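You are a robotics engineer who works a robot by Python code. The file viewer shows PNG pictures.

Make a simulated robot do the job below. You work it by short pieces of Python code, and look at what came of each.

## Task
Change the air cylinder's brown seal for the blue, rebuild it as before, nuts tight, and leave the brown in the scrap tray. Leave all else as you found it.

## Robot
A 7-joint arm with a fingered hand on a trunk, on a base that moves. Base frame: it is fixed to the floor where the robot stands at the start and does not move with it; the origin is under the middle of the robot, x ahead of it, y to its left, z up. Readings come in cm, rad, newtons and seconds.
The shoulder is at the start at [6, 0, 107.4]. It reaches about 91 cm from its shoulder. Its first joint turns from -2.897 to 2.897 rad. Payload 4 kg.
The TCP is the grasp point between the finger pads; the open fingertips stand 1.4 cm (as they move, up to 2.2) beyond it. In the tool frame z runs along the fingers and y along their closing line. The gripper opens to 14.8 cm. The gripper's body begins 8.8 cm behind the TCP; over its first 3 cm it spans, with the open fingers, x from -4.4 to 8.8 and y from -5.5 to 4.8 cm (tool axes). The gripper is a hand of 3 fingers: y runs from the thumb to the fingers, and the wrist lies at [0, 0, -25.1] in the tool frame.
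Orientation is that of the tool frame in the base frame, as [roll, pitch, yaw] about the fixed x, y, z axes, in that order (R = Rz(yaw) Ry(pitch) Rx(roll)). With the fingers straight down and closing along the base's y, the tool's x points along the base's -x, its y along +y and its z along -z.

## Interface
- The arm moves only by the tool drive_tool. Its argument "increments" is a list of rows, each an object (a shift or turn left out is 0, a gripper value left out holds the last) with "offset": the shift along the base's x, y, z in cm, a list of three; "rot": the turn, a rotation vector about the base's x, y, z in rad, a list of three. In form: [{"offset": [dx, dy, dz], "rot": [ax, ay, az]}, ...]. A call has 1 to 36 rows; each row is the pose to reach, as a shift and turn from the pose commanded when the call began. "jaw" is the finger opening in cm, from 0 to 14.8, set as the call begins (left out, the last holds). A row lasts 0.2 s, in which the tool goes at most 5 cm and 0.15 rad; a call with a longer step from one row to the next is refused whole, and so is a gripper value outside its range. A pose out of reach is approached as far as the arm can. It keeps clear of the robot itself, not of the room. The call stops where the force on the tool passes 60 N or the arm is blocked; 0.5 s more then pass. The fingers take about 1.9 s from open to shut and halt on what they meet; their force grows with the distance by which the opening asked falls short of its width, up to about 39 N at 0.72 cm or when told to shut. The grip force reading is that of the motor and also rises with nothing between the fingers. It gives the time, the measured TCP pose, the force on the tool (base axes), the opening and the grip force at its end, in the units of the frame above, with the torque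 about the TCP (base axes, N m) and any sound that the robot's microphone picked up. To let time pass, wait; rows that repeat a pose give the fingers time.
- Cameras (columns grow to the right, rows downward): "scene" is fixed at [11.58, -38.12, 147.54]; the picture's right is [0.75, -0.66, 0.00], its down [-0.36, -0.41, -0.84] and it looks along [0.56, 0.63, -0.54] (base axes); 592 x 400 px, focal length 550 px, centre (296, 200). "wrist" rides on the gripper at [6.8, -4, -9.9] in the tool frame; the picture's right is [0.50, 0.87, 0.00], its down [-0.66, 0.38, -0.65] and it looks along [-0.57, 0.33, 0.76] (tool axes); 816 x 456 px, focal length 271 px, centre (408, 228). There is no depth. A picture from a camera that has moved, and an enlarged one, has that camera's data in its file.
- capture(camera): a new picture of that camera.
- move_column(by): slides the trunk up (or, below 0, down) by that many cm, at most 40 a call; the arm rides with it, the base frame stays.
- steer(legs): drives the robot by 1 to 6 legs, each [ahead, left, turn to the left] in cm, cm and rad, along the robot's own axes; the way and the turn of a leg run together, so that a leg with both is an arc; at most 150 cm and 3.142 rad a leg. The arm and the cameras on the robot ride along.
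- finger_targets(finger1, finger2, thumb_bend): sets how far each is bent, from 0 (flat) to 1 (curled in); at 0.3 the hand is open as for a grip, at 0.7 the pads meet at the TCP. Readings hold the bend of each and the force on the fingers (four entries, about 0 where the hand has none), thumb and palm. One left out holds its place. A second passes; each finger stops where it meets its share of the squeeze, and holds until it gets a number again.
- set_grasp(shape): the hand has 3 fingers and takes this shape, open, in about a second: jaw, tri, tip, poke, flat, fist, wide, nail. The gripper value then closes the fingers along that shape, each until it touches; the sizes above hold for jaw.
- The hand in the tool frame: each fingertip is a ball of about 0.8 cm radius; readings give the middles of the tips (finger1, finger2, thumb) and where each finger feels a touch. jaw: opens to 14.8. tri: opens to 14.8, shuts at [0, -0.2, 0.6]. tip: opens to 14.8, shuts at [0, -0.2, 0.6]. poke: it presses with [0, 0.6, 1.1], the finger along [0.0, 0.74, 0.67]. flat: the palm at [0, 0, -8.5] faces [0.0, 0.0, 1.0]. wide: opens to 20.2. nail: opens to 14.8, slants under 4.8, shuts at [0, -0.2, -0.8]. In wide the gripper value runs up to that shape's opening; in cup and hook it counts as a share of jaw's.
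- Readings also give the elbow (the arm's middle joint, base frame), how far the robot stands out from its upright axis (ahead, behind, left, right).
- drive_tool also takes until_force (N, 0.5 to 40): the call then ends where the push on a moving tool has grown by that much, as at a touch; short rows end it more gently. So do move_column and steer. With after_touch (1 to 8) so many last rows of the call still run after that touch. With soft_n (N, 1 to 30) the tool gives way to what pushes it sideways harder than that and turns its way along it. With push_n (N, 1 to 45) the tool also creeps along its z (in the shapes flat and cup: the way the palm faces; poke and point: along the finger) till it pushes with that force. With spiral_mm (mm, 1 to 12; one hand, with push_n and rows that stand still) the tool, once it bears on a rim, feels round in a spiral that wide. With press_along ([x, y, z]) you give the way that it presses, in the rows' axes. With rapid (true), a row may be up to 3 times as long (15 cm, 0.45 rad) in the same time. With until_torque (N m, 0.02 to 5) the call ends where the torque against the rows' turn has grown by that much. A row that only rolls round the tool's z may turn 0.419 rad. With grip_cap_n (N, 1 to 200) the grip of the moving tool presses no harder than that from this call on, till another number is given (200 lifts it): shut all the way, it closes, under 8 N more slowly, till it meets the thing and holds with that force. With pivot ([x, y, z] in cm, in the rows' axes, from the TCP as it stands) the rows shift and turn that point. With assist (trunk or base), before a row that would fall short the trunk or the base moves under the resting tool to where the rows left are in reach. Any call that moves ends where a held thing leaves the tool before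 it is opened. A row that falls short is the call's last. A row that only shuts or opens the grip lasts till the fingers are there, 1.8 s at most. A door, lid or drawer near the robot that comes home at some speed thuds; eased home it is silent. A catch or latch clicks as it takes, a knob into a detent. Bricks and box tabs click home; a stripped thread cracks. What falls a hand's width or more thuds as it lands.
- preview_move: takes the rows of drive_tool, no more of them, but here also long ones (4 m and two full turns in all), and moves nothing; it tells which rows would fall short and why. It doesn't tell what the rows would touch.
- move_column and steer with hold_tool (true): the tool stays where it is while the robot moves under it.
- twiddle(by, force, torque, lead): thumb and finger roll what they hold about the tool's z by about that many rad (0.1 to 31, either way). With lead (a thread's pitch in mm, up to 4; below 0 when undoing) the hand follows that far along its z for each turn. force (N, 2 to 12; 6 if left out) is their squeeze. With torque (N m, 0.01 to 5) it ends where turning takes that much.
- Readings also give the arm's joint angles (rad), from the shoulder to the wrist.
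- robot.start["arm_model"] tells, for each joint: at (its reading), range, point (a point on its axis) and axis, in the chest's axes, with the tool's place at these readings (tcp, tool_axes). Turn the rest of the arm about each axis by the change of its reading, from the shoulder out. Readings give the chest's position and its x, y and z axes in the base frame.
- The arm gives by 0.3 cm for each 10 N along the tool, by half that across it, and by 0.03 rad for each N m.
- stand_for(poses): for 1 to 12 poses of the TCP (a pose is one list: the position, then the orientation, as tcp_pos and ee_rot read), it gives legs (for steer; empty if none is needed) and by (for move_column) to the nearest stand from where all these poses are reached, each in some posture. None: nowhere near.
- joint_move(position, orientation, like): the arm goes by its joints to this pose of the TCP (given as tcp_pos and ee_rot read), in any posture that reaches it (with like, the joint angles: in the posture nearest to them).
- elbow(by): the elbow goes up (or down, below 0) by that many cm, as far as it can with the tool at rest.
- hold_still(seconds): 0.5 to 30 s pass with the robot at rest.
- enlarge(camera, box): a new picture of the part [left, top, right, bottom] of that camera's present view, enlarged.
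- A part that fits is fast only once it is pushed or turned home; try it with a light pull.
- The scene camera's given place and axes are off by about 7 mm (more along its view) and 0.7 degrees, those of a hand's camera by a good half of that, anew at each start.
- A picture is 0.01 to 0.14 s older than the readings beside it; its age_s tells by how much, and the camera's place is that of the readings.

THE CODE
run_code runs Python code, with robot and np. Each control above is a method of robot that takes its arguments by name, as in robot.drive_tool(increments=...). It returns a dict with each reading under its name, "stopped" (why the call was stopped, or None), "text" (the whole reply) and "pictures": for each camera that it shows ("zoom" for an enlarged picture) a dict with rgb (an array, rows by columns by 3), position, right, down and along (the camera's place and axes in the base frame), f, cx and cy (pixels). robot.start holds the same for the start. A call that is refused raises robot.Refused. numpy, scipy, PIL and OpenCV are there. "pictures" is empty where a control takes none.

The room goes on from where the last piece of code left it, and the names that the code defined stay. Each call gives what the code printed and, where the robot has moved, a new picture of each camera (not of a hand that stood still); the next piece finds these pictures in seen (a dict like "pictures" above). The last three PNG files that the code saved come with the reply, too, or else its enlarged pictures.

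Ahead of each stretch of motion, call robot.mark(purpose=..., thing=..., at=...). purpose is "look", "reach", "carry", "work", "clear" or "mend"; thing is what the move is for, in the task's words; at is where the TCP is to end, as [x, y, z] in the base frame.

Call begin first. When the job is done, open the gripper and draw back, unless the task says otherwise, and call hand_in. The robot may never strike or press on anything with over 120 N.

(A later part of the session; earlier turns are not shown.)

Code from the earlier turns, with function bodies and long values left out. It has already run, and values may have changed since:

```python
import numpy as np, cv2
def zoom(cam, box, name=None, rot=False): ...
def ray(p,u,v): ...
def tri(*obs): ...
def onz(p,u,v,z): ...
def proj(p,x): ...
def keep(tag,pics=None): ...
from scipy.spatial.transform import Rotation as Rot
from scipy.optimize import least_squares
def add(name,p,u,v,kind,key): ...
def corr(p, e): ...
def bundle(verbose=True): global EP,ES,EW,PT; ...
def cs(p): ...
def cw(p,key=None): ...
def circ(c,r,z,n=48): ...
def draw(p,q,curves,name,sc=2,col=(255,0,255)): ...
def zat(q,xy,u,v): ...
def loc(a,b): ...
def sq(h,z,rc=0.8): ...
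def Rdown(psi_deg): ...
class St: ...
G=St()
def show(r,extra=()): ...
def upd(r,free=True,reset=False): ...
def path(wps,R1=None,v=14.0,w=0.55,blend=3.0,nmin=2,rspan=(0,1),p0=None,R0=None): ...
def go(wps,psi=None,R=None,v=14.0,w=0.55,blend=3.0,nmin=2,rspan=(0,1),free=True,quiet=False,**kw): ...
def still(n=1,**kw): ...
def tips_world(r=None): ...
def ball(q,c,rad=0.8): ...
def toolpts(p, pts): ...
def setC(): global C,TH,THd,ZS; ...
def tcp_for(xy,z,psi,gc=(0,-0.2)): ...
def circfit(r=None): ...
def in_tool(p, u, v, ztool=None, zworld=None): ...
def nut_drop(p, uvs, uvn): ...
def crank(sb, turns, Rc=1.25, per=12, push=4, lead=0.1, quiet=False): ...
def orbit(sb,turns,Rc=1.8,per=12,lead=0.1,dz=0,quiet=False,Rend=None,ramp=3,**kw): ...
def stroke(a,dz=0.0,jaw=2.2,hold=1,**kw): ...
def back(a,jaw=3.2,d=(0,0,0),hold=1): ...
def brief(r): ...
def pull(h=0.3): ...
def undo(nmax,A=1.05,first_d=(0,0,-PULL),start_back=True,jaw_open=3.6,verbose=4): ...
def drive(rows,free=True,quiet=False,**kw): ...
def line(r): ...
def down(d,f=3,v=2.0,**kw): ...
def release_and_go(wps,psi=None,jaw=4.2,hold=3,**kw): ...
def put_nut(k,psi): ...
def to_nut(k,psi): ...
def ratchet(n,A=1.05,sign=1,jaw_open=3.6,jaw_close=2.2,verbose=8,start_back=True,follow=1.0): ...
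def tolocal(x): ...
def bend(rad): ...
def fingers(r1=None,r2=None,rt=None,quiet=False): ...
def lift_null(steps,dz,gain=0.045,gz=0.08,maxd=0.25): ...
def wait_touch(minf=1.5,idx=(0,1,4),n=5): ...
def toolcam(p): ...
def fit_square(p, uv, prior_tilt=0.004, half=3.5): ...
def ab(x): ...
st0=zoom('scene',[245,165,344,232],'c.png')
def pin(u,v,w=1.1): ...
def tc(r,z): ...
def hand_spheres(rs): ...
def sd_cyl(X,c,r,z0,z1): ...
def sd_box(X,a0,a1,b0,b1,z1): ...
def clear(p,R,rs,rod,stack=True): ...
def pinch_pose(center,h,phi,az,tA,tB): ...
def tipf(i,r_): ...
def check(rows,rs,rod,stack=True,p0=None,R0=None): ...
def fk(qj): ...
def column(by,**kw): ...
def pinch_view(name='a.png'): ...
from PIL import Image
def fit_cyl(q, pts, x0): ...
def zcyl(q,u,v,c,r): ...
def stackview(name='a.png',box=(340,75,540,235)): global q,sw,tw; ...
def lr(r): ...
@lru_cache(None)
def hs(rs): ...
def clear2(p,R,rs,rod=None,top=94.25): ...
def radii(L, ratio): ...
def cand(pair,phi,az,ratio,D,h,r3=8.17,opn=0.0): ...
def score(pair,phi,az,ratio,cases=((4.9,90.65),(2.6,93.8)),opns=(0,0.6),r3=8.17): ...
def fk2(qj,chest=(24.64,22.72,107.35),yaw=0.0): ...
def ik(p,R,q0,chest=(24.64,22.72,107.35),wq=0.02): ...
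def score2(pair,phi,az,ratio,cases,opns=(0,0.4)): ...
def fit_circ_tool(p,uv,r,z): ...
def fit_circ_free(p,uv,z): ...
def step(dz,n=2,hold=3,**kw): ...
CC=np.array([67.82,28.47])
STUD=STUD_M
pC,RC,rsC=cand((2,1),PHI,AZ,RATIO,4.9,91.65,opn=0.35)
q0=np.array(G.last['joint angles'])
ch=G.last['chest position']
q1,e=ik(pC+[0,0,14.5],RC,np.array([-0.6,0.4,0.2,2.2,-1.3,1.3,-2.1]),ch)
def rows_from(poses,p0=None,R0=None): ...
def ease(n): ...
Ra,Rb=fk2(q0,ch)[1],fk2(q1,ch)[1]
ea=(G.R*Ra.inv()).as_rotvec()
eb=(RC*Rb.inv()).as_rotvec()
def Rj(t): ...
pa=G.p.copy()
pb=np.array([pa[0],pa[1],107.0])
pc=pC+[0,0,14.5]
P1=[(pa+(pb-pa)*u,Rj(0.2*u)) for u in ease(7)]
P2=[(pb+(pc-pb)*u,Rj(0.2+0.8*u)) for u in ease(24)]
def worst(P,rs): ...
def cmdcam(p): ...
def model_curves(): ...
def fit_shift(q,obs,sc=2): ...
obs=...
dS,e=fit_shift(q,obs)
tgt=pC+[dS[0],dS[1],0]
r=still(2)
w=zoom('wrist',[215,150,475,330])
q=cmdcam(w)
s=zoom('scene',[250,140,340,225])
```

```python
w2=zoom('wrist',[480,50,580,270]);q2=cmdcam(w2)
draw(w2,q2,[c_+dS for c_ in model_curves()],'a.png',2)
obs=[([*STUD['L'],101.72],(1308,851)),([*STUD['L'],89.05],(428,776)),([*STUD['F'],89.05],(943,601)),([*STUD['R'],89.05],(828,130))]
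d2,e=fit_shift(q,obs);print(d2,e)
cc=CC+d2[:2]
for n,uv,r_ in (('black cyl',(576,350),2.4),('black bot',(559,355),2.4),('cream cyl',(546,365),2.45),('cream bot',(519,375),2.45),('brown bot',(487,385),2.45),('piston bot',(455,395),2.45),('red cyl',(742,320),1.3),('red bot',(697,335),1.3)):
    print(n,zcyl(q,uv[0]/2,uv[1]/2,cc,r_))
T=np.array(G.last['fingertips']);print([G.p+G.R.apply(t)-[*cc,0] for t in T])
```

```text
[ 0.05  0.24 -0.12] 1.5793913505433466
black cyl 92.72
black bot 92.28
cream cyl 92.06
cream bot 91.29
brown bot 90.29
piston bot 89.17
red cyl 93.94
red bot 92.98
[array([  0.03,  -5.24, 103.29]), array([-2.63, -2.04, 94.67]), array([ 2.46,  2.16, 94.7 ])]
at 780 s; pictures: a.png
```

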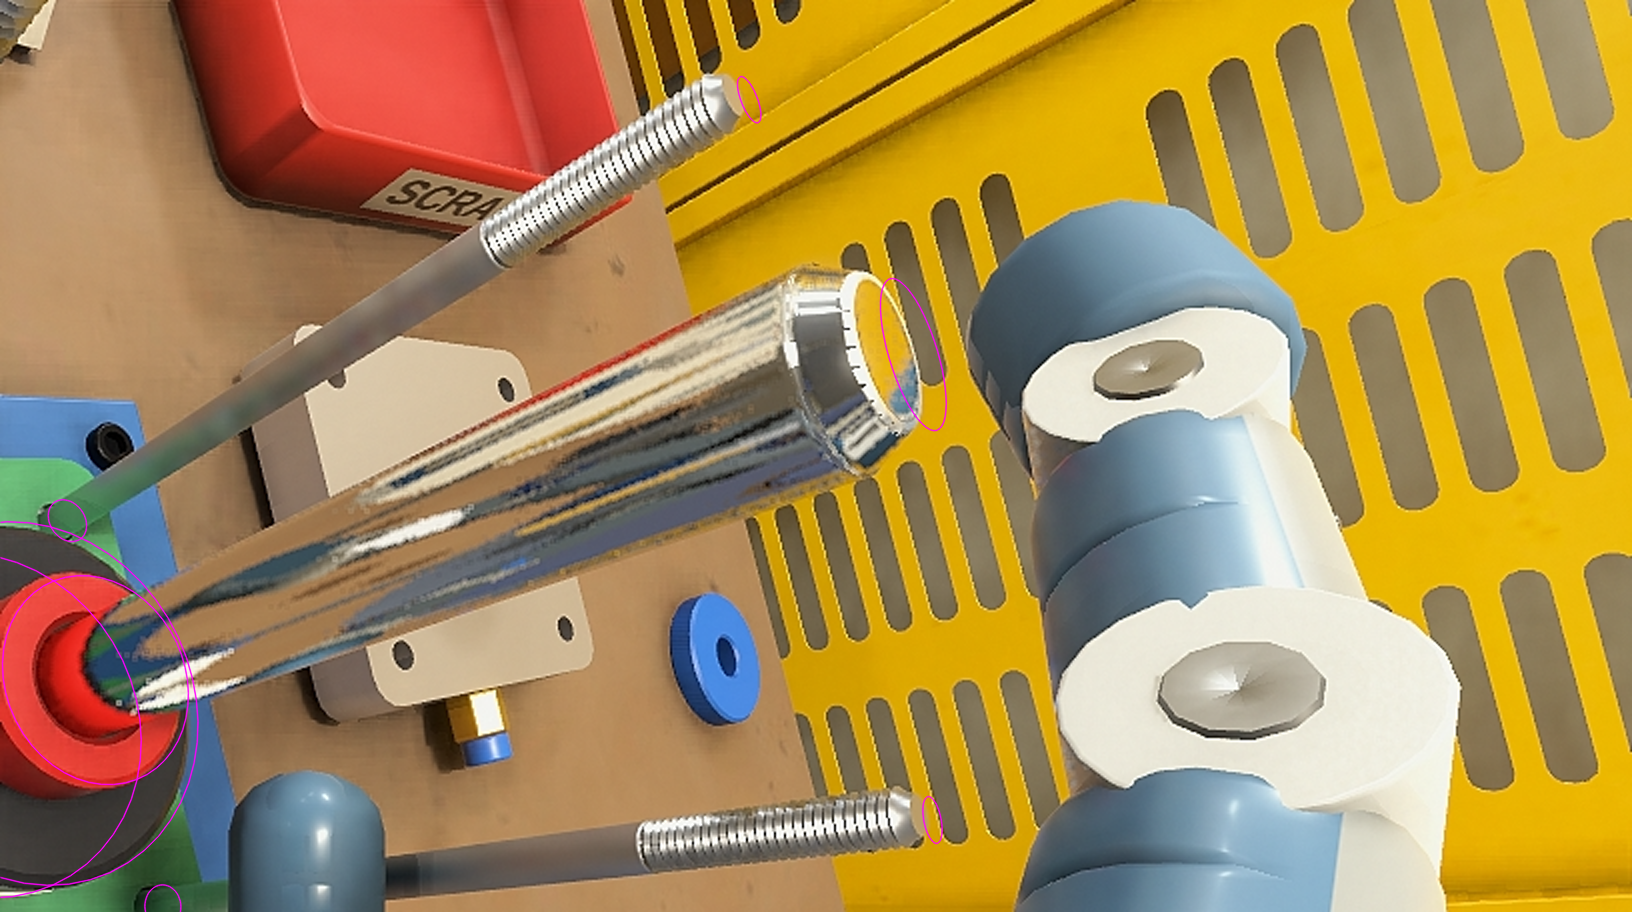

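```python
r=go([G.p+[0.07,-0.07,-1.0],G.p+[0.07,-0.07,-3.22]],v=2.5,blend=0.5,until_force=3.5,grip_cap_n=14)
def views(tag=None,box=(235,150,455,320),sb=(262,165,322,225)):
    global w,q,s
    w=zoom('wrist',list(box));q=cmdcam(w)
    T=np.array(G.last['fingertips']);draw(w,q,[ball(q,G.p+G.R.apply(t),0.75) for t in T[1:]],'a.png',2)
    s=zoom('scene',list(sb));Image.fromarray(s['rgb']).resize((1184,800),Image.LANCZOS).save('b.png')
if not r['stopped']:
    r=fingers(r2=1.9,rt=4.35)
    r=still(3,free=False)
views()
```

```text
t=782.0 p=[66.79, 27.64, 93.07] cmd=[66.77 27.63 93.14] rpy=[148.4 -59.2 -15.1] F=[-0.7, -1.0, 0.0] T=[-0.01, 0.0, 0.01] gap=10.07 ff=[0.0, 0.0, 0.1, 0.0] tips=[[7.08, 4.07, 0.6], [-2.09, 1.32, 0.62], [-0.05, -5.07, 0.57]] j7=-2.126
t=783.0 p=[66.77, 27.69, 93.05] cmd=[66.77 27.63 93.14] rpy=[148.5 -59.2 -15.1] F=[-0.5, 0.9, -1.1] T=[0.03, 0.0, 0.01] gap=9.66 ff=[0.0, 5.8, 6.0, 0.1] tips=[[7.08, 4.07, 0.6], [-1.65, 1.15, 0.74], [0.03, -4.6, 0.73]] j7=-2.126 mean force=[-0.11, 0.03, 0.12] touch=[None, [-1.61, 0.61, 0.56], [-0.16, -3.99, 0.64]] 5.6 [0.3, 0.63, 0.5]
t=783.7 p=[66.77, 27.68, 93.06] cmd=[66.77 27.63 93.14] rpy=[148.4 -59.2 -15.1] F=[-0.5, 0.9, -0.3] T=[0.03, 0.01, 0.0] gap=9.65 ff=[0.0, 6.4, 6.7, 0.0] tips=[[7.08, 4.07, 0.6], [-1.65, 1.15, 0.74], [-0.04, -4.48, 0.67]] j7=-2.128 mean force=[-0.16, 0.73, -0.22] touch=[None, [-1.63, 0.61, 0.58], [-0.05, -4.03, 0.66]]
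at 784 s; pictures: scene, wrist, a.png, b.png
```

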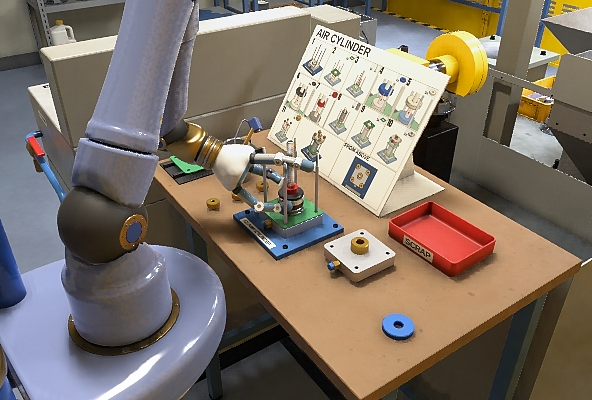

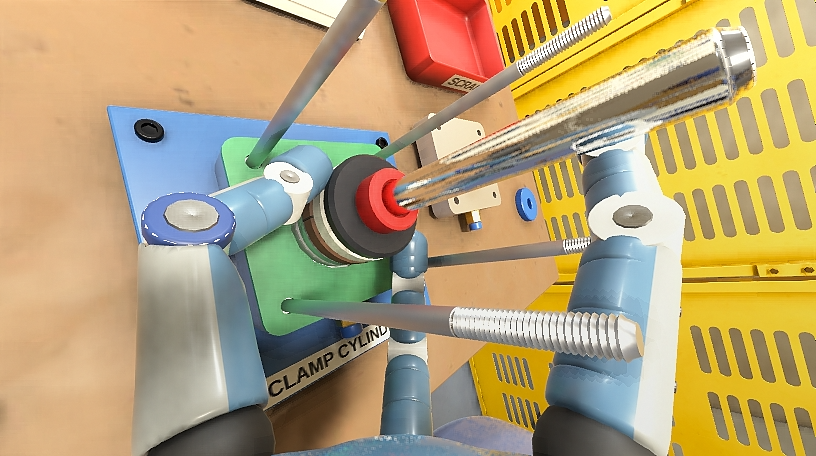

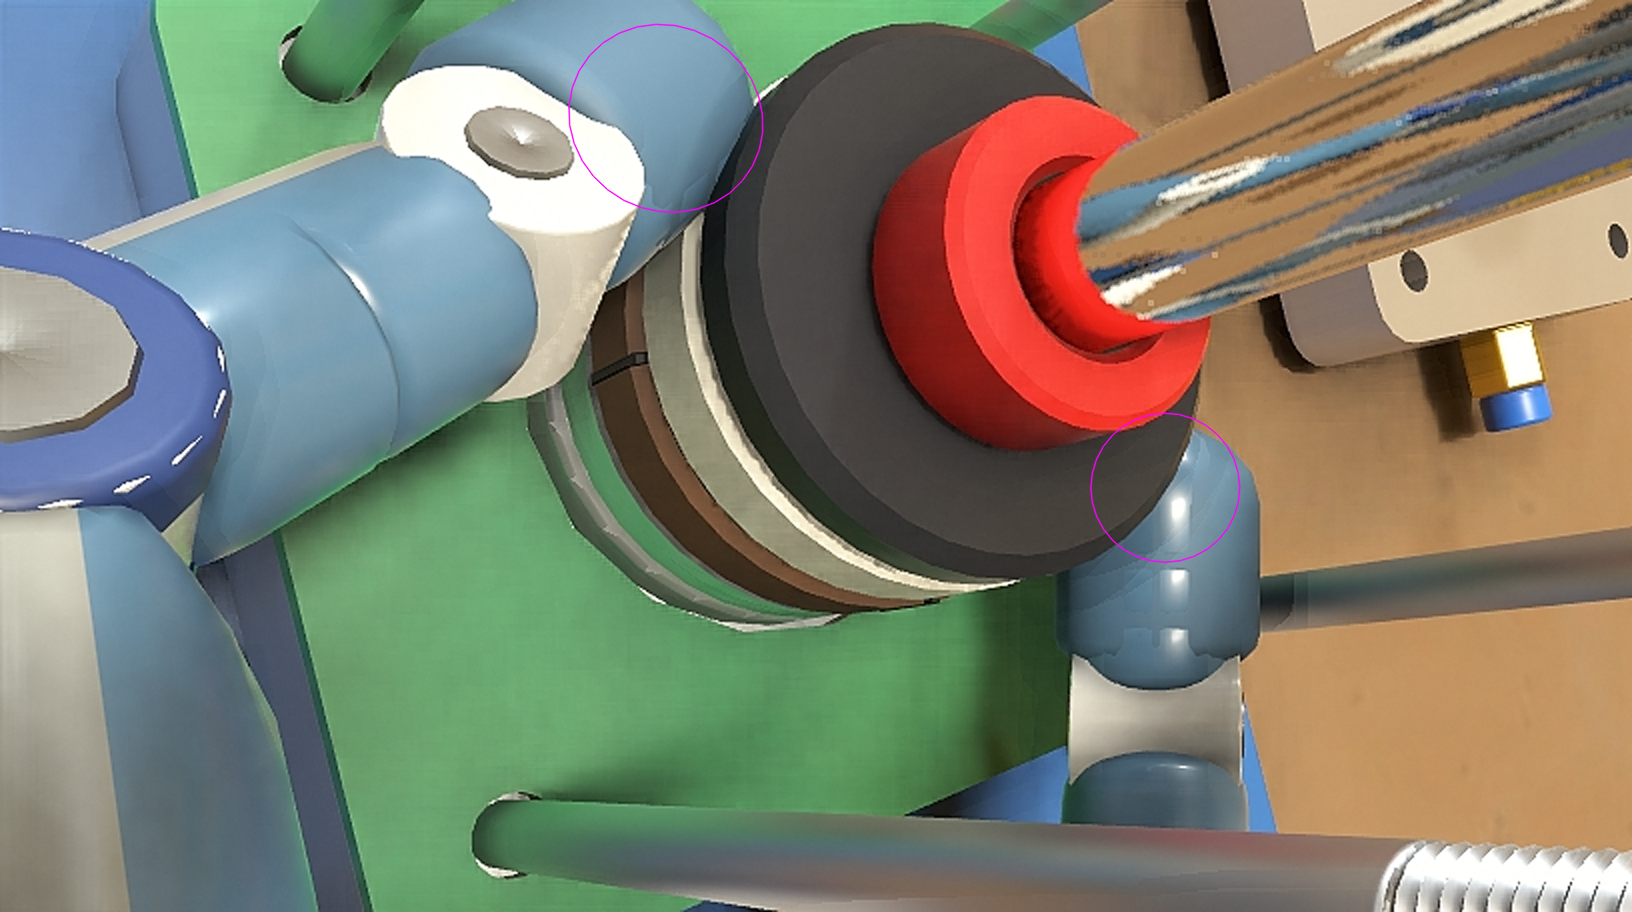

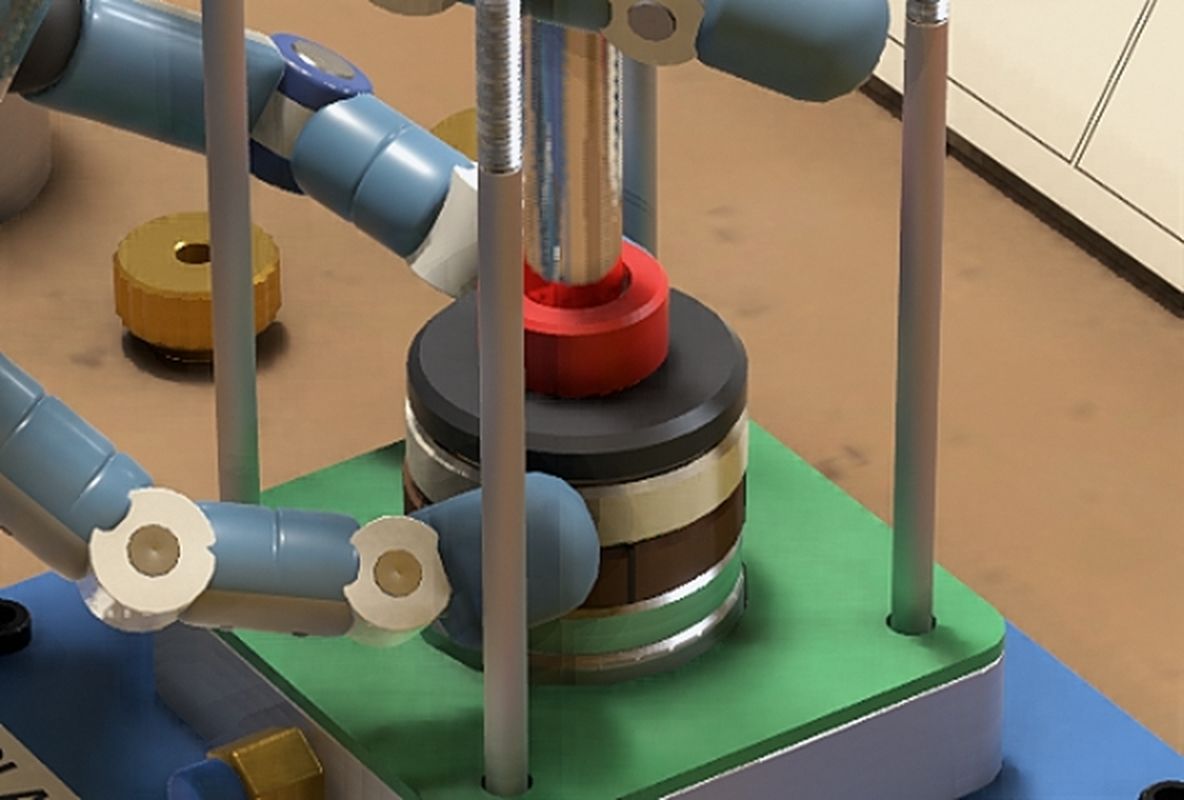

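```python
T=np.array(G.last['fingertips']);print([G.p+G.R.apply(t)-[*cc,0] for t in T[1:]])
for n,uv,r_ in (('cream cyl',(706,390),2.45),('cream bot',(662,408),2.45),('brown bot',(610,430),2.45)): print(n,zcyl(q,uv[0]/2,uv[1]/2,cc,r_))
robot.mark(purpose='work',thing='cream ring with black ring and red sleeve',at=[*G.p[:2],G.p[2]+0.6])
PICK_C=(G.p.copy(),G.R)
for i in range(3):
    r=step(0.18)
    if r['stopped']: break
views()
```

```text
[array([-2.25, -2.19, 91.72]), array([ 2.21,  1.61, 91.59])]
cream cyl 92.27
cream bot 91.48
brown bot 90.44
cmd z=93.32 z=93.24 F=[-1.23, 1.4, -0.78] ff=[0.1, 6.4, 6.6]  []
cmd z=93.50 z=93.37 F=[-0.1, 0.62, -2.08] ff=[0.0, 6.3, 6.8]  []
cmd z=93.68 z=93.59 F=[-0.13, 0.0, -4.08] ff=[0.0, 6.3, 6.3]  []
at 787 s; pictures: scene, wrist, a.png, b.png
```

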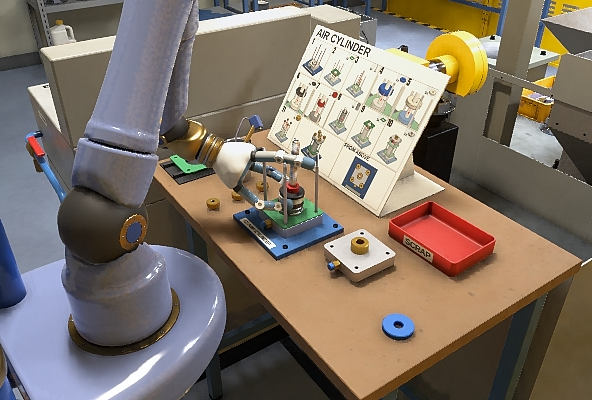

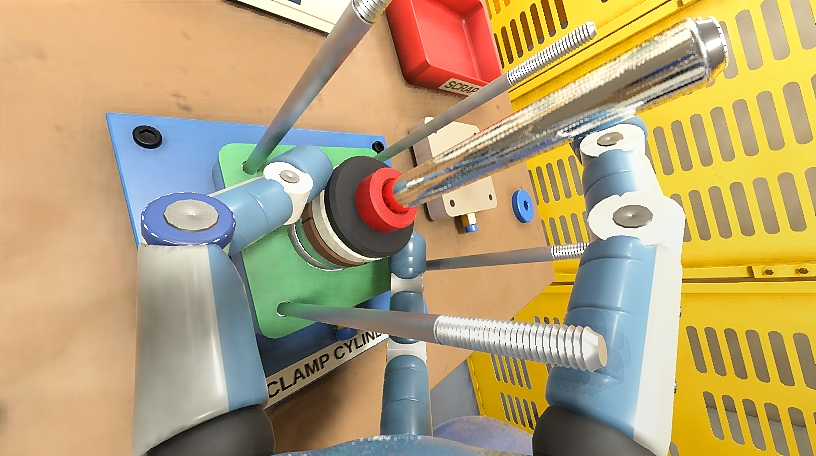

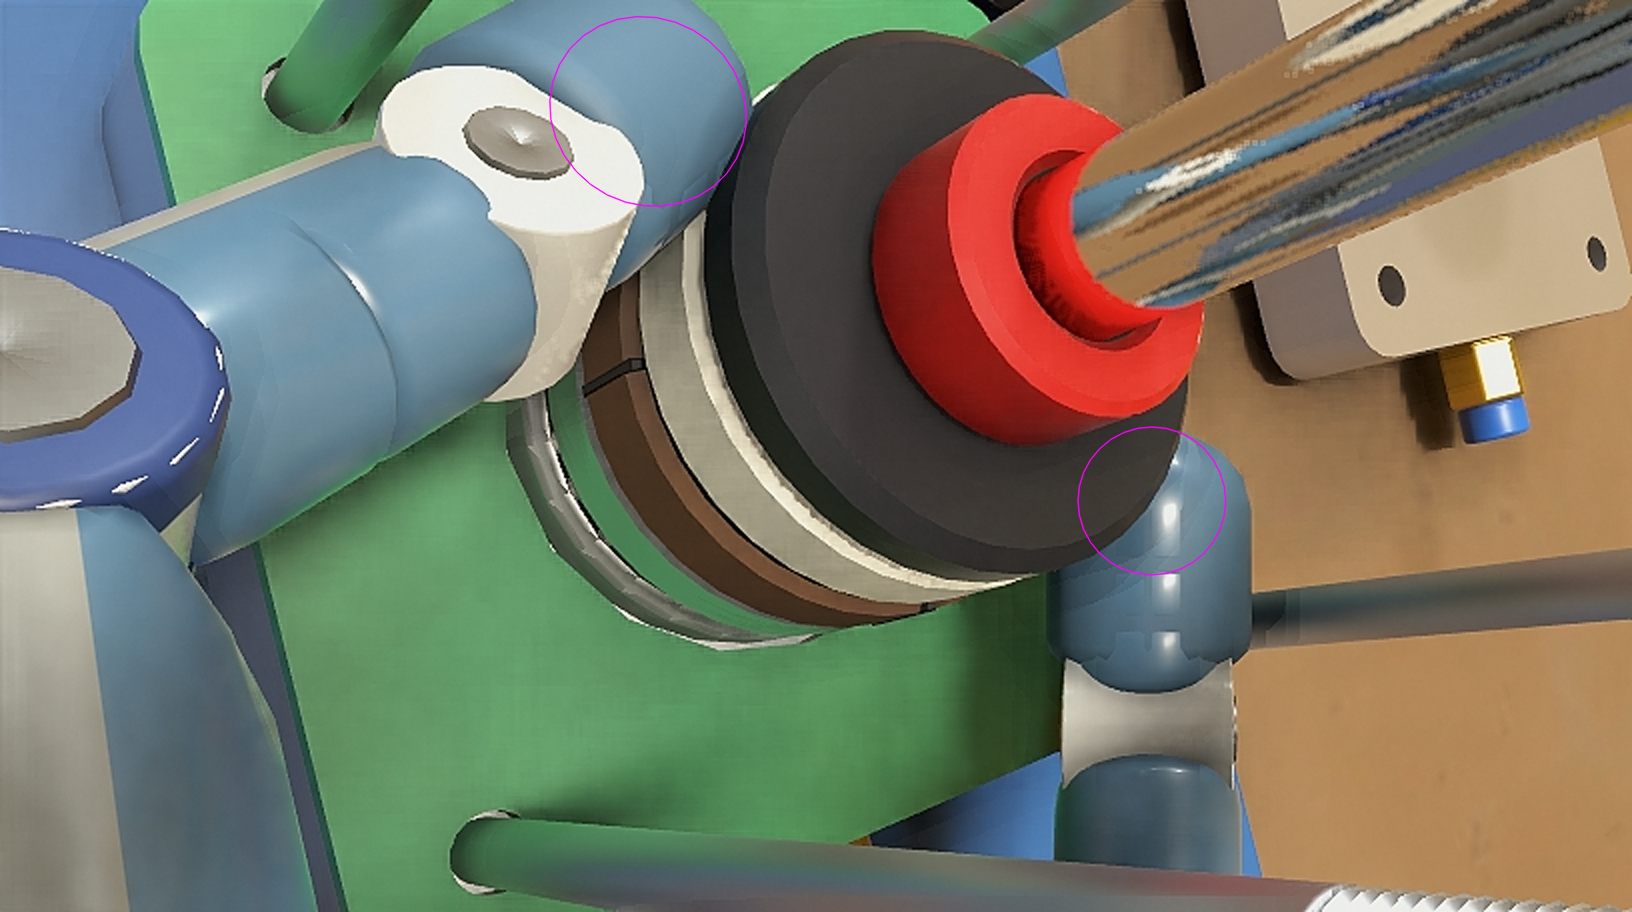

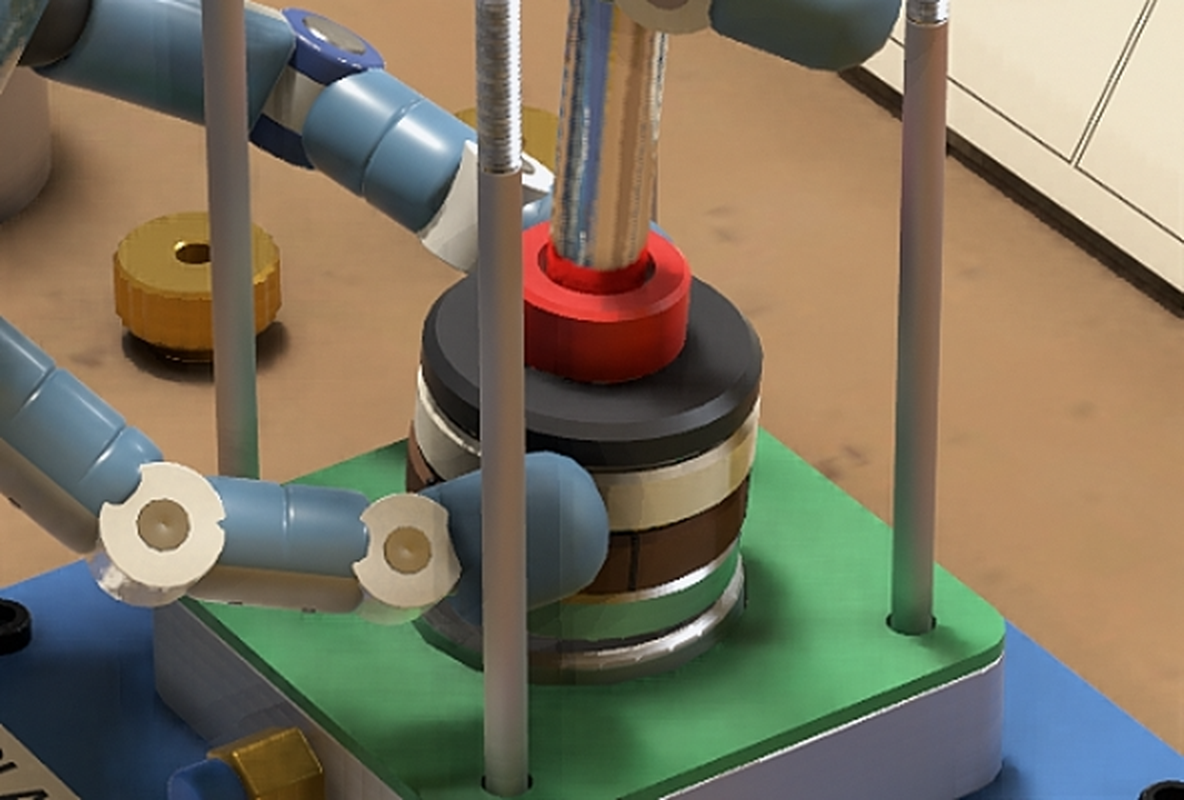

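```python
robot.mark(purpose='mend',thing='piston rod',at=list(PICK_C[0]))
r=step(-0.6,n=4)
r=fingers(r2=2.45,rt=5.0)
r=still(2)
views()
print(st0['f'],st0['cx'],st0['cy'],st0['position'])
Image.fromarray(st0['rgb']).resize((1184,int(1184*st0['rgb'].shape[0]/st0['rgb'].shape[1])),Image.LANCZOS).save('c.png')
```

```text
cmd z=93.08 z=93.16 F=[-0.19, 0.3, -0.58] ff=[0.1, 6.4, 6.3]  []
t=789.8 p=[66.64, 27.76, 93.16] cmd=[66.77 27.63 93.08] rpy=[148.1 -59.  -15. ] F=[0.4, -0.4, -0.3] T=[0.0, 0.0, -0.01] gap=10.09 ff=[0.0, 0.2, 0.0, 0.0] tips=[[7.08, 4.07, 0.6], [-1.97, 1.32, 0.53], [-0.03, -5.12, 0.65]] j7=-2.131 mean force=[-0.8, 0.09, -0.07] 0.1 [0.3, 0.61, 0.47]
t=790.3 p=[66.63, 27.76, 93.17] cmd=[66.75 27.65 93.09] rpy=[148.1 -59.  -15. ] F=[-0.4, -0.4, 0.0] T=[-0.05, 0.01, -0.01] gap=10.04 ff=[0.0, 0.3, 0.0, 0.0] tips=[[7.08, 4.07, 0.6], [-2.1, 1.14, 0.54], [-0.03, -5.12, 0.65]] j7=-2.131 mean force=[-0.18, -0.23, 0.02]
3280.6 305.0 209.0 [ 11.58 -38.12 147.54]
at 790 s; pictures: scene, wrist, a.png, b.png, c.png
```

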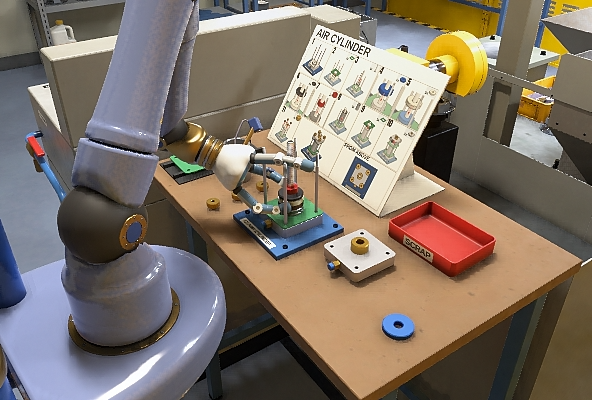

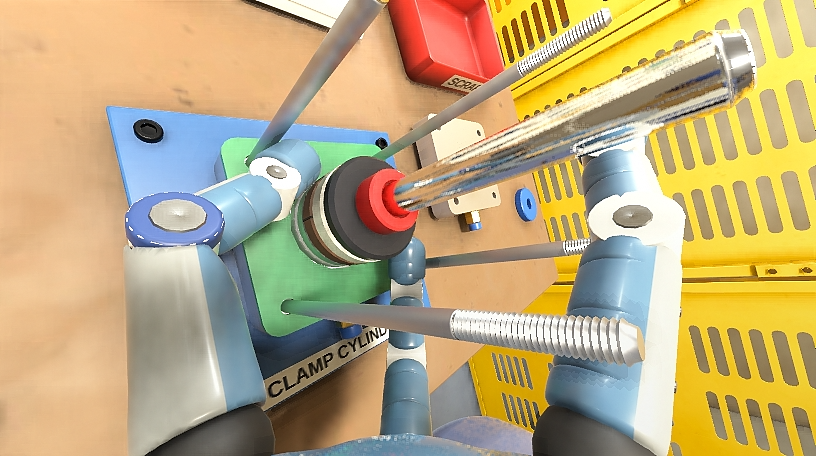

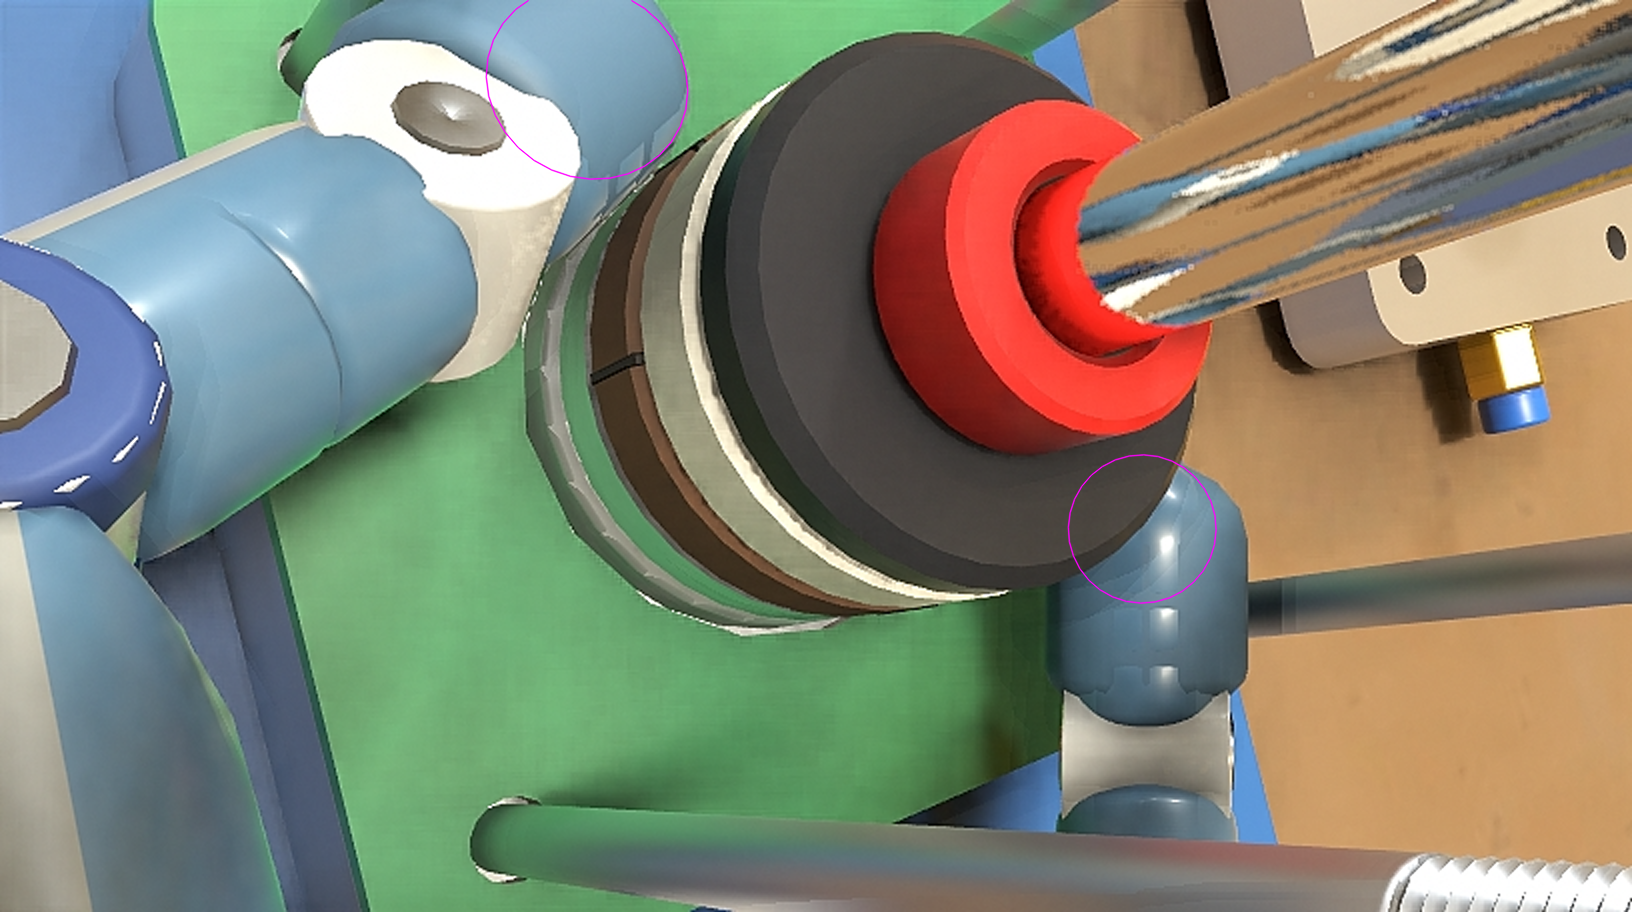

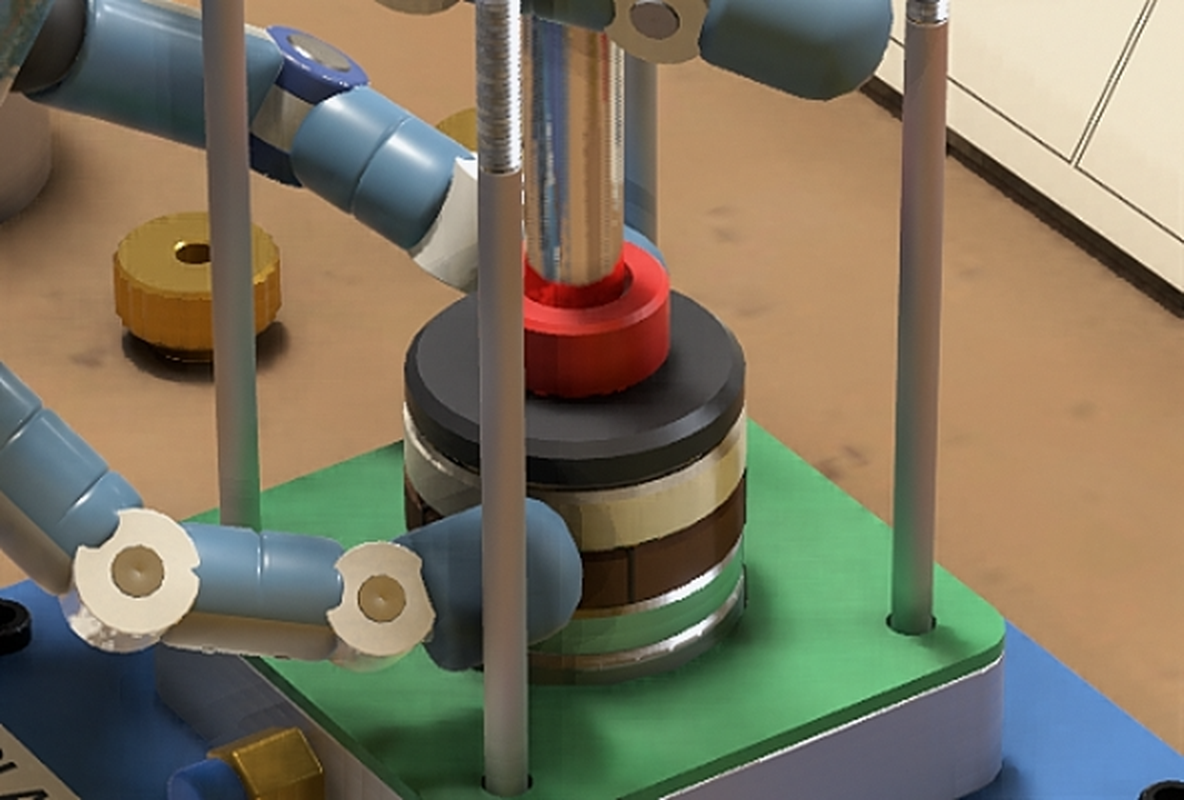

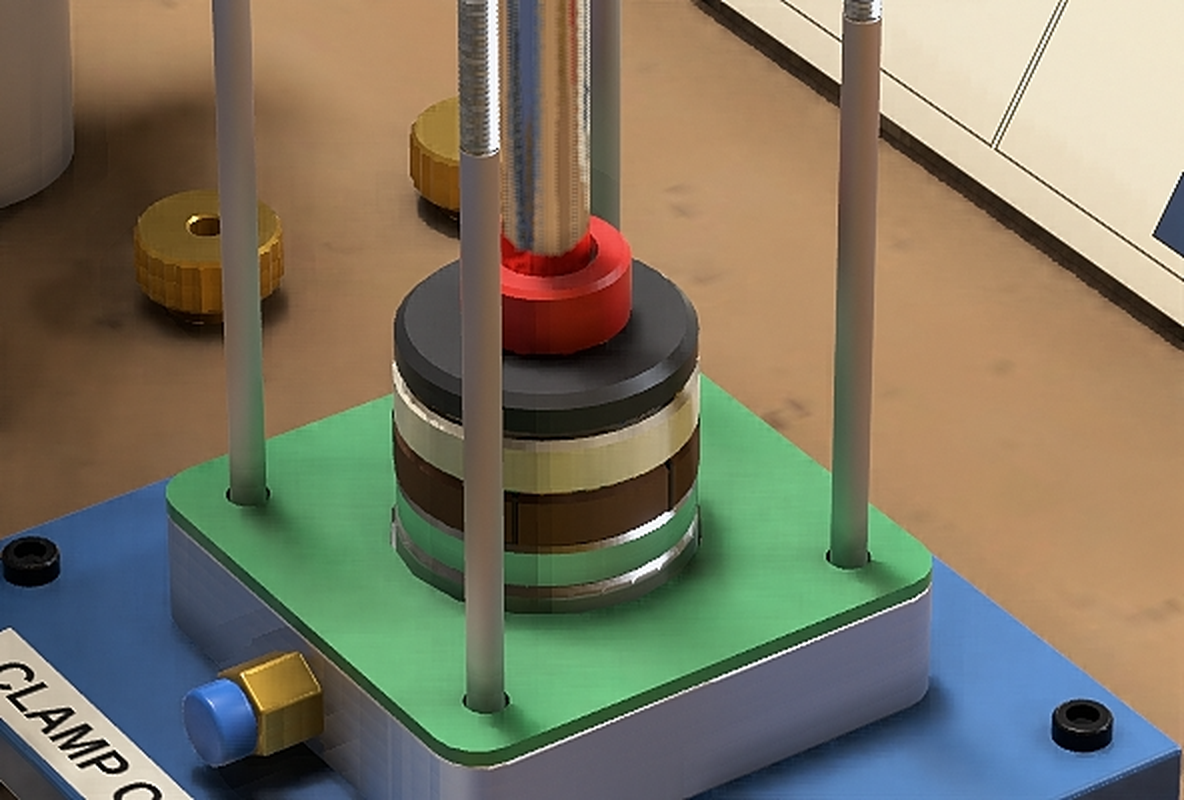

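```python
print(st0['rgb'].shape)
s1=zoom('scene',[262,165,327,232]);print(s1['f'],s1['cx'],s1['cy'],s1['rgb'].shape)
def crop(p,box=(185,95,365,320),k=4): return cv2.resize(p['rgb'][box[1]:box[3],box[0]:box[2]],None,fx=k,fy=k,interpolation=cv2.INTER_CUBIC)
A,B=crop(st0),crop(s1)
im=np.hstack([A,B])
for y in range(0,im.shape[0],50): im[y,::6]=(255,0,255)
Image.fromarray(im).save('a.png')
wz=zoom('wrist',[335,155,435,255]);Image.fromarray(wz['rgb']).resize((1632,912),Image.LANCZOS).save('b.png')
```

```text
(400, 592, 3)
3280.6 305.0 209.0 (400, 592, 3)
at 790 s; pictures: a.png, b.png
```

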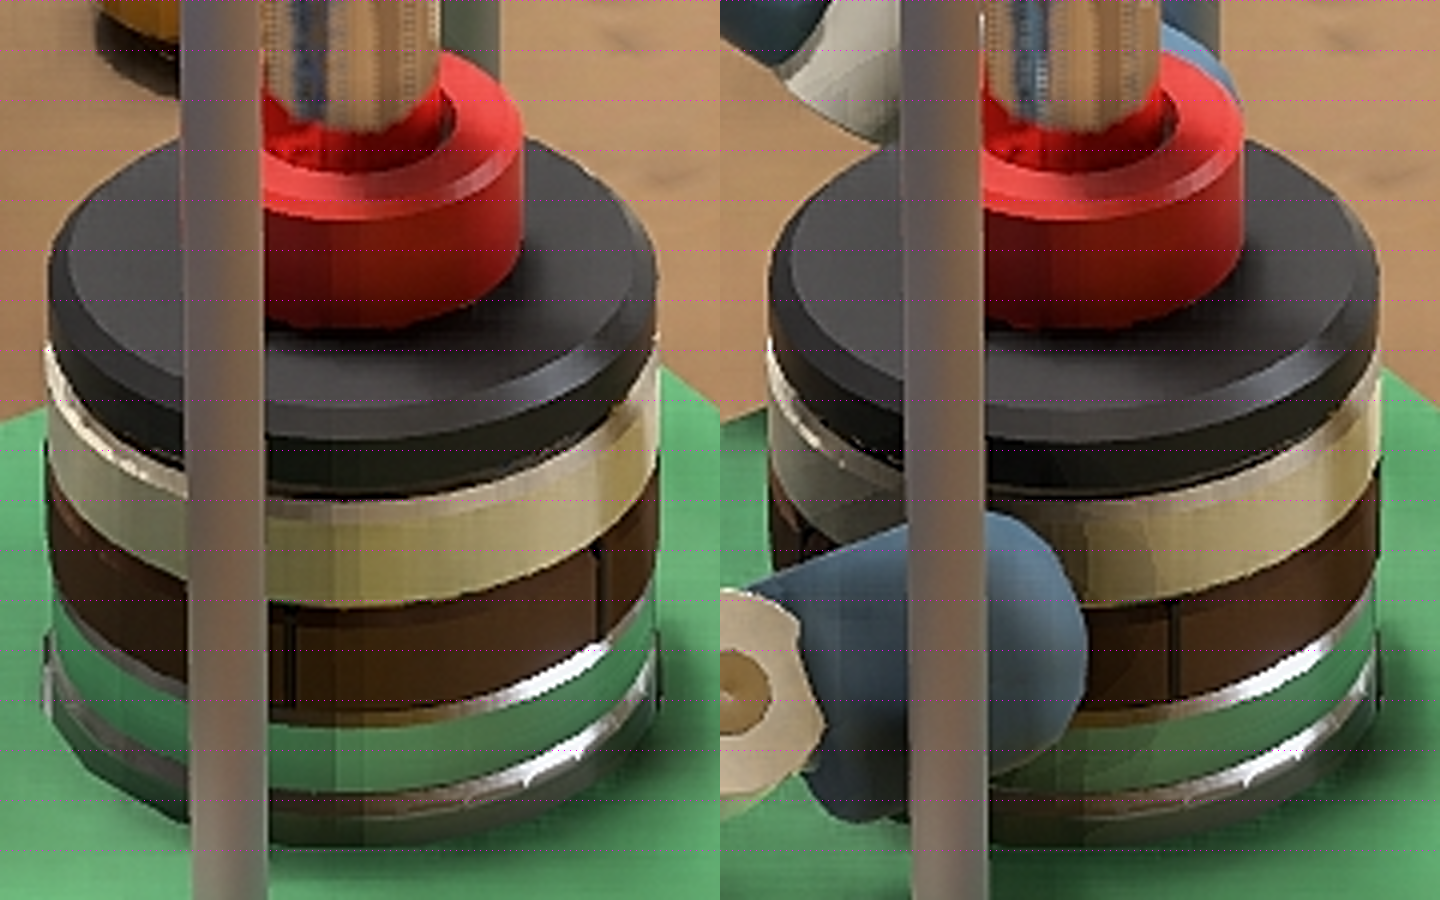

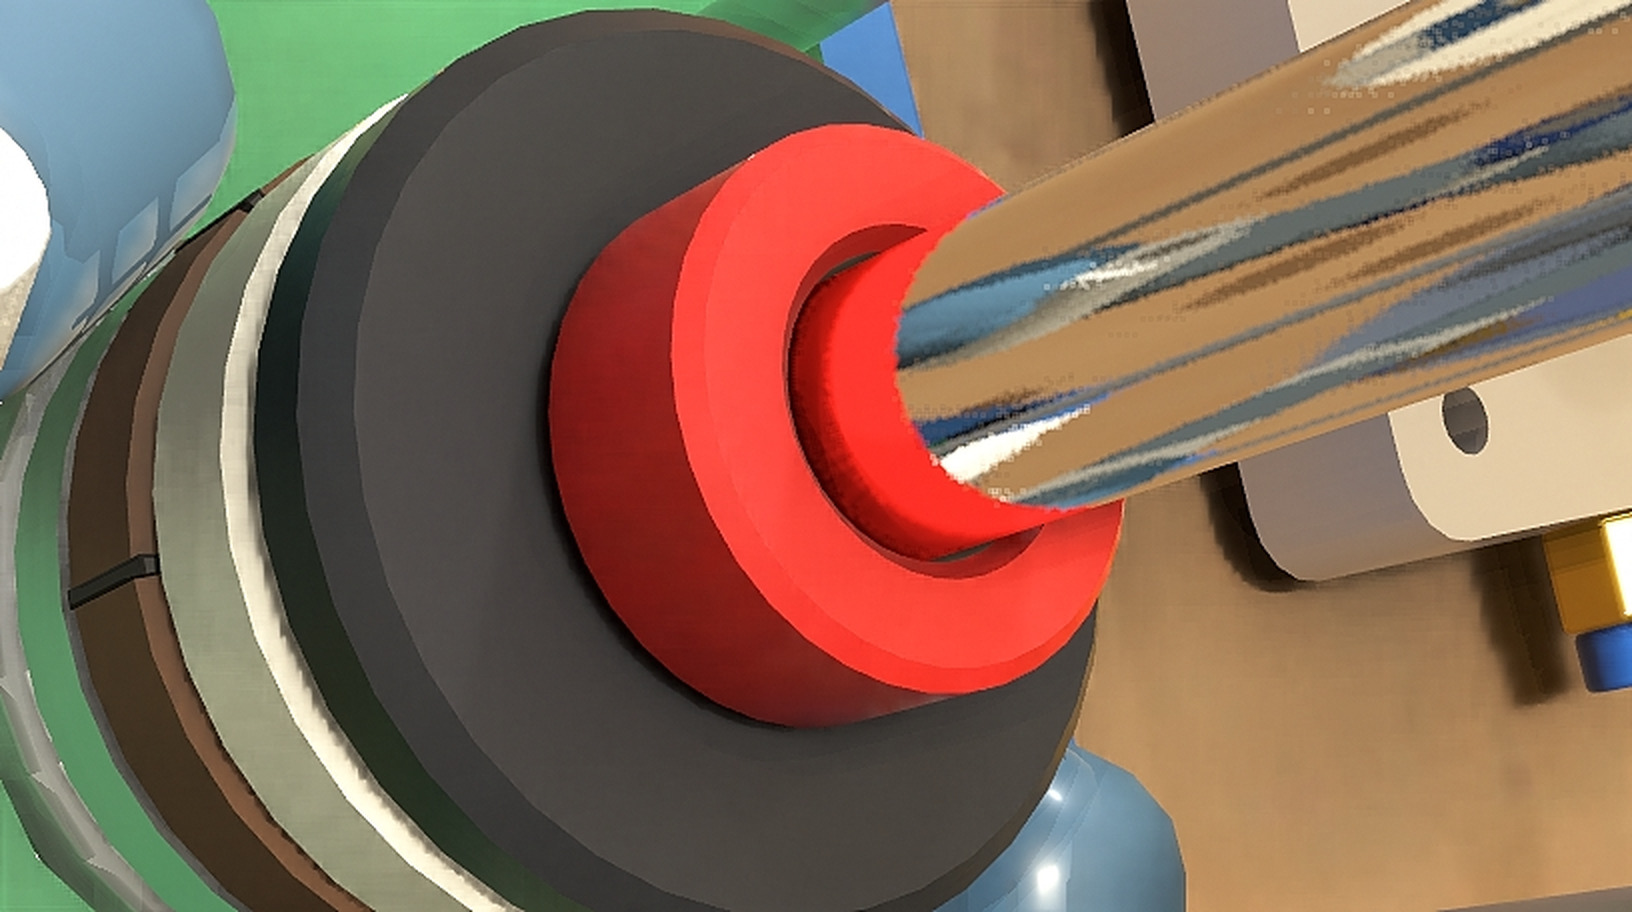

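```python
Rs=G.R
def pose_for(L,h,c=None,R=None,ratio=2.2):
    R=G.R if R is None else R;c=cc if c is None else c
    rA,rB=radii(L,ratio);return np.r_[c,h]-R.apply((tipf(2,rA)+tipf(1,rB))/2),rA,rB
obs=[([*STUD['L'],89.05],(505,838)),([*CC,94.25],(1100,256))]
print(cc,G.p,pose_for(5.9,91.6))
pR,rA,rB=pose_for(4.2,94.25);print(pR,rA,rB,clear2(pR-[*(cc-CC),0],G.R,(8.17,rB,rA)))
robot.mark(purpose='mend',thing='piston rod',at=list(pR-[0,0,0.3]))
r=go([G.p+[0,0,1.6],[*G.p[:2],pR[2]+0.4]],v=3,until_force=4)
r=fingers(r2=rB,rt=rA)
r=go([pR],v=2,until_force=4)
r=still(2)
views()
T=np.array(G.last['fingertips']);print([G.p+G.R.apply(t)-[*cc,0] for t in T])
```

```text
[67.87 28.71] [66.75 27.65 93.09] (array([66.81, 27.76, 93.12]), np.float64(4.5776930469223025), np.float64(2.0807695667828647))
[67.02 28.16 95.41] 3.2586967452667244 1.4812257933030564 {'rod': (0.6, 'f1l2'), 'table': (7.57, 'f1l1'), 'cap': (11.08, 'f1l2'), 'boss': (14.29, 'f1l2'), 'tray': (18.95, 'f2l2'), 'block': (3.77, 'f1l1'), 'port': (4.36, 'f1l1'), 'plate': (6.22, 'f1l1'), 'tube': (11.18, 'f2l0'), 'nuts': (9.97, 'f2l0'), 'ties': (0.87, 'f0l0'), 'sheet': (13.53, 'f2l2')}
t=791.9 p=[66.93, 27.48, 95.84] cmd=[66.78 27.62 95.81] rpy=[148.2 -59.  -15.1] F=[-0.4, -0.3, -0.3] T=[0.04, 0.02, -0.01] gap=10.04 ff=[0.0, 0.1, 0.0, 0.0] tips=[[7.08, 4.07, 0.6], [-2.1, 1.14, 0.54], [-0.03, -5.12, 0.65]] j7=-2.215
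t=792.7 p=[66.93, 27.47, 95.82] cmd=[66.78 27.62 95.81] rpy=[148.1 -59.  -15. ] F=[0.1, 0.3, -1.0] T=[0.0, 0.01, 0.0] gap=8.79 ff=[0.1, 0.1, 0.0, 0.1] tips=[[7.08, 4.07, 0.6], [-1.37, 0.83, 0.57], [0.0, -3.39, 0.59]] j7=-2.215 mean force=[-0.12, 0.16, -0.41] 0.0 [0.3, 0.66, 0.56]
t=793.5 p=[67.11, 28.15, 95.36] cmd=[67.03 28.16 95.4 ] rpy=[148.1 -59.  -15. ] F=[0.1, 1.0, 0.2] T=[0.02, 0.02, 0.0] gap=8.79 ff=[0.1, 0.0, 0.1, 0.1] tips=[[7.08, 4.07, 0.6], [-1.26, 0.84, 0.6], [0.0, -3.39, 0.59]] j7=-2.213
t=793.9 p=[67.11, 28.17, 95.35] cmd=[67.05 28.16 95.39] rpy=[148.1 -59.  -15. ] F=[-0.9, -0.7, -0.1] T=[0.0, 0.0, -0.02] gap=8.79 ff=[0.0, 0.0, 0.0, 0.1] tips=[[7.08, 4.07, 0.6], [-1.26, 0.84, 0.6], [0.0, -3.39, 0.59]] j7=-2.213 mean force=[-0.14, 0.17, 0.46]
[array([  0.37,  -4.77, 102.3 ]), array([-1.66, -1.39, 94.28]), array([ 1.74,  1.42, 94.21])]
at 794 s; pictures: scene, wrist, a.png, b.png
```

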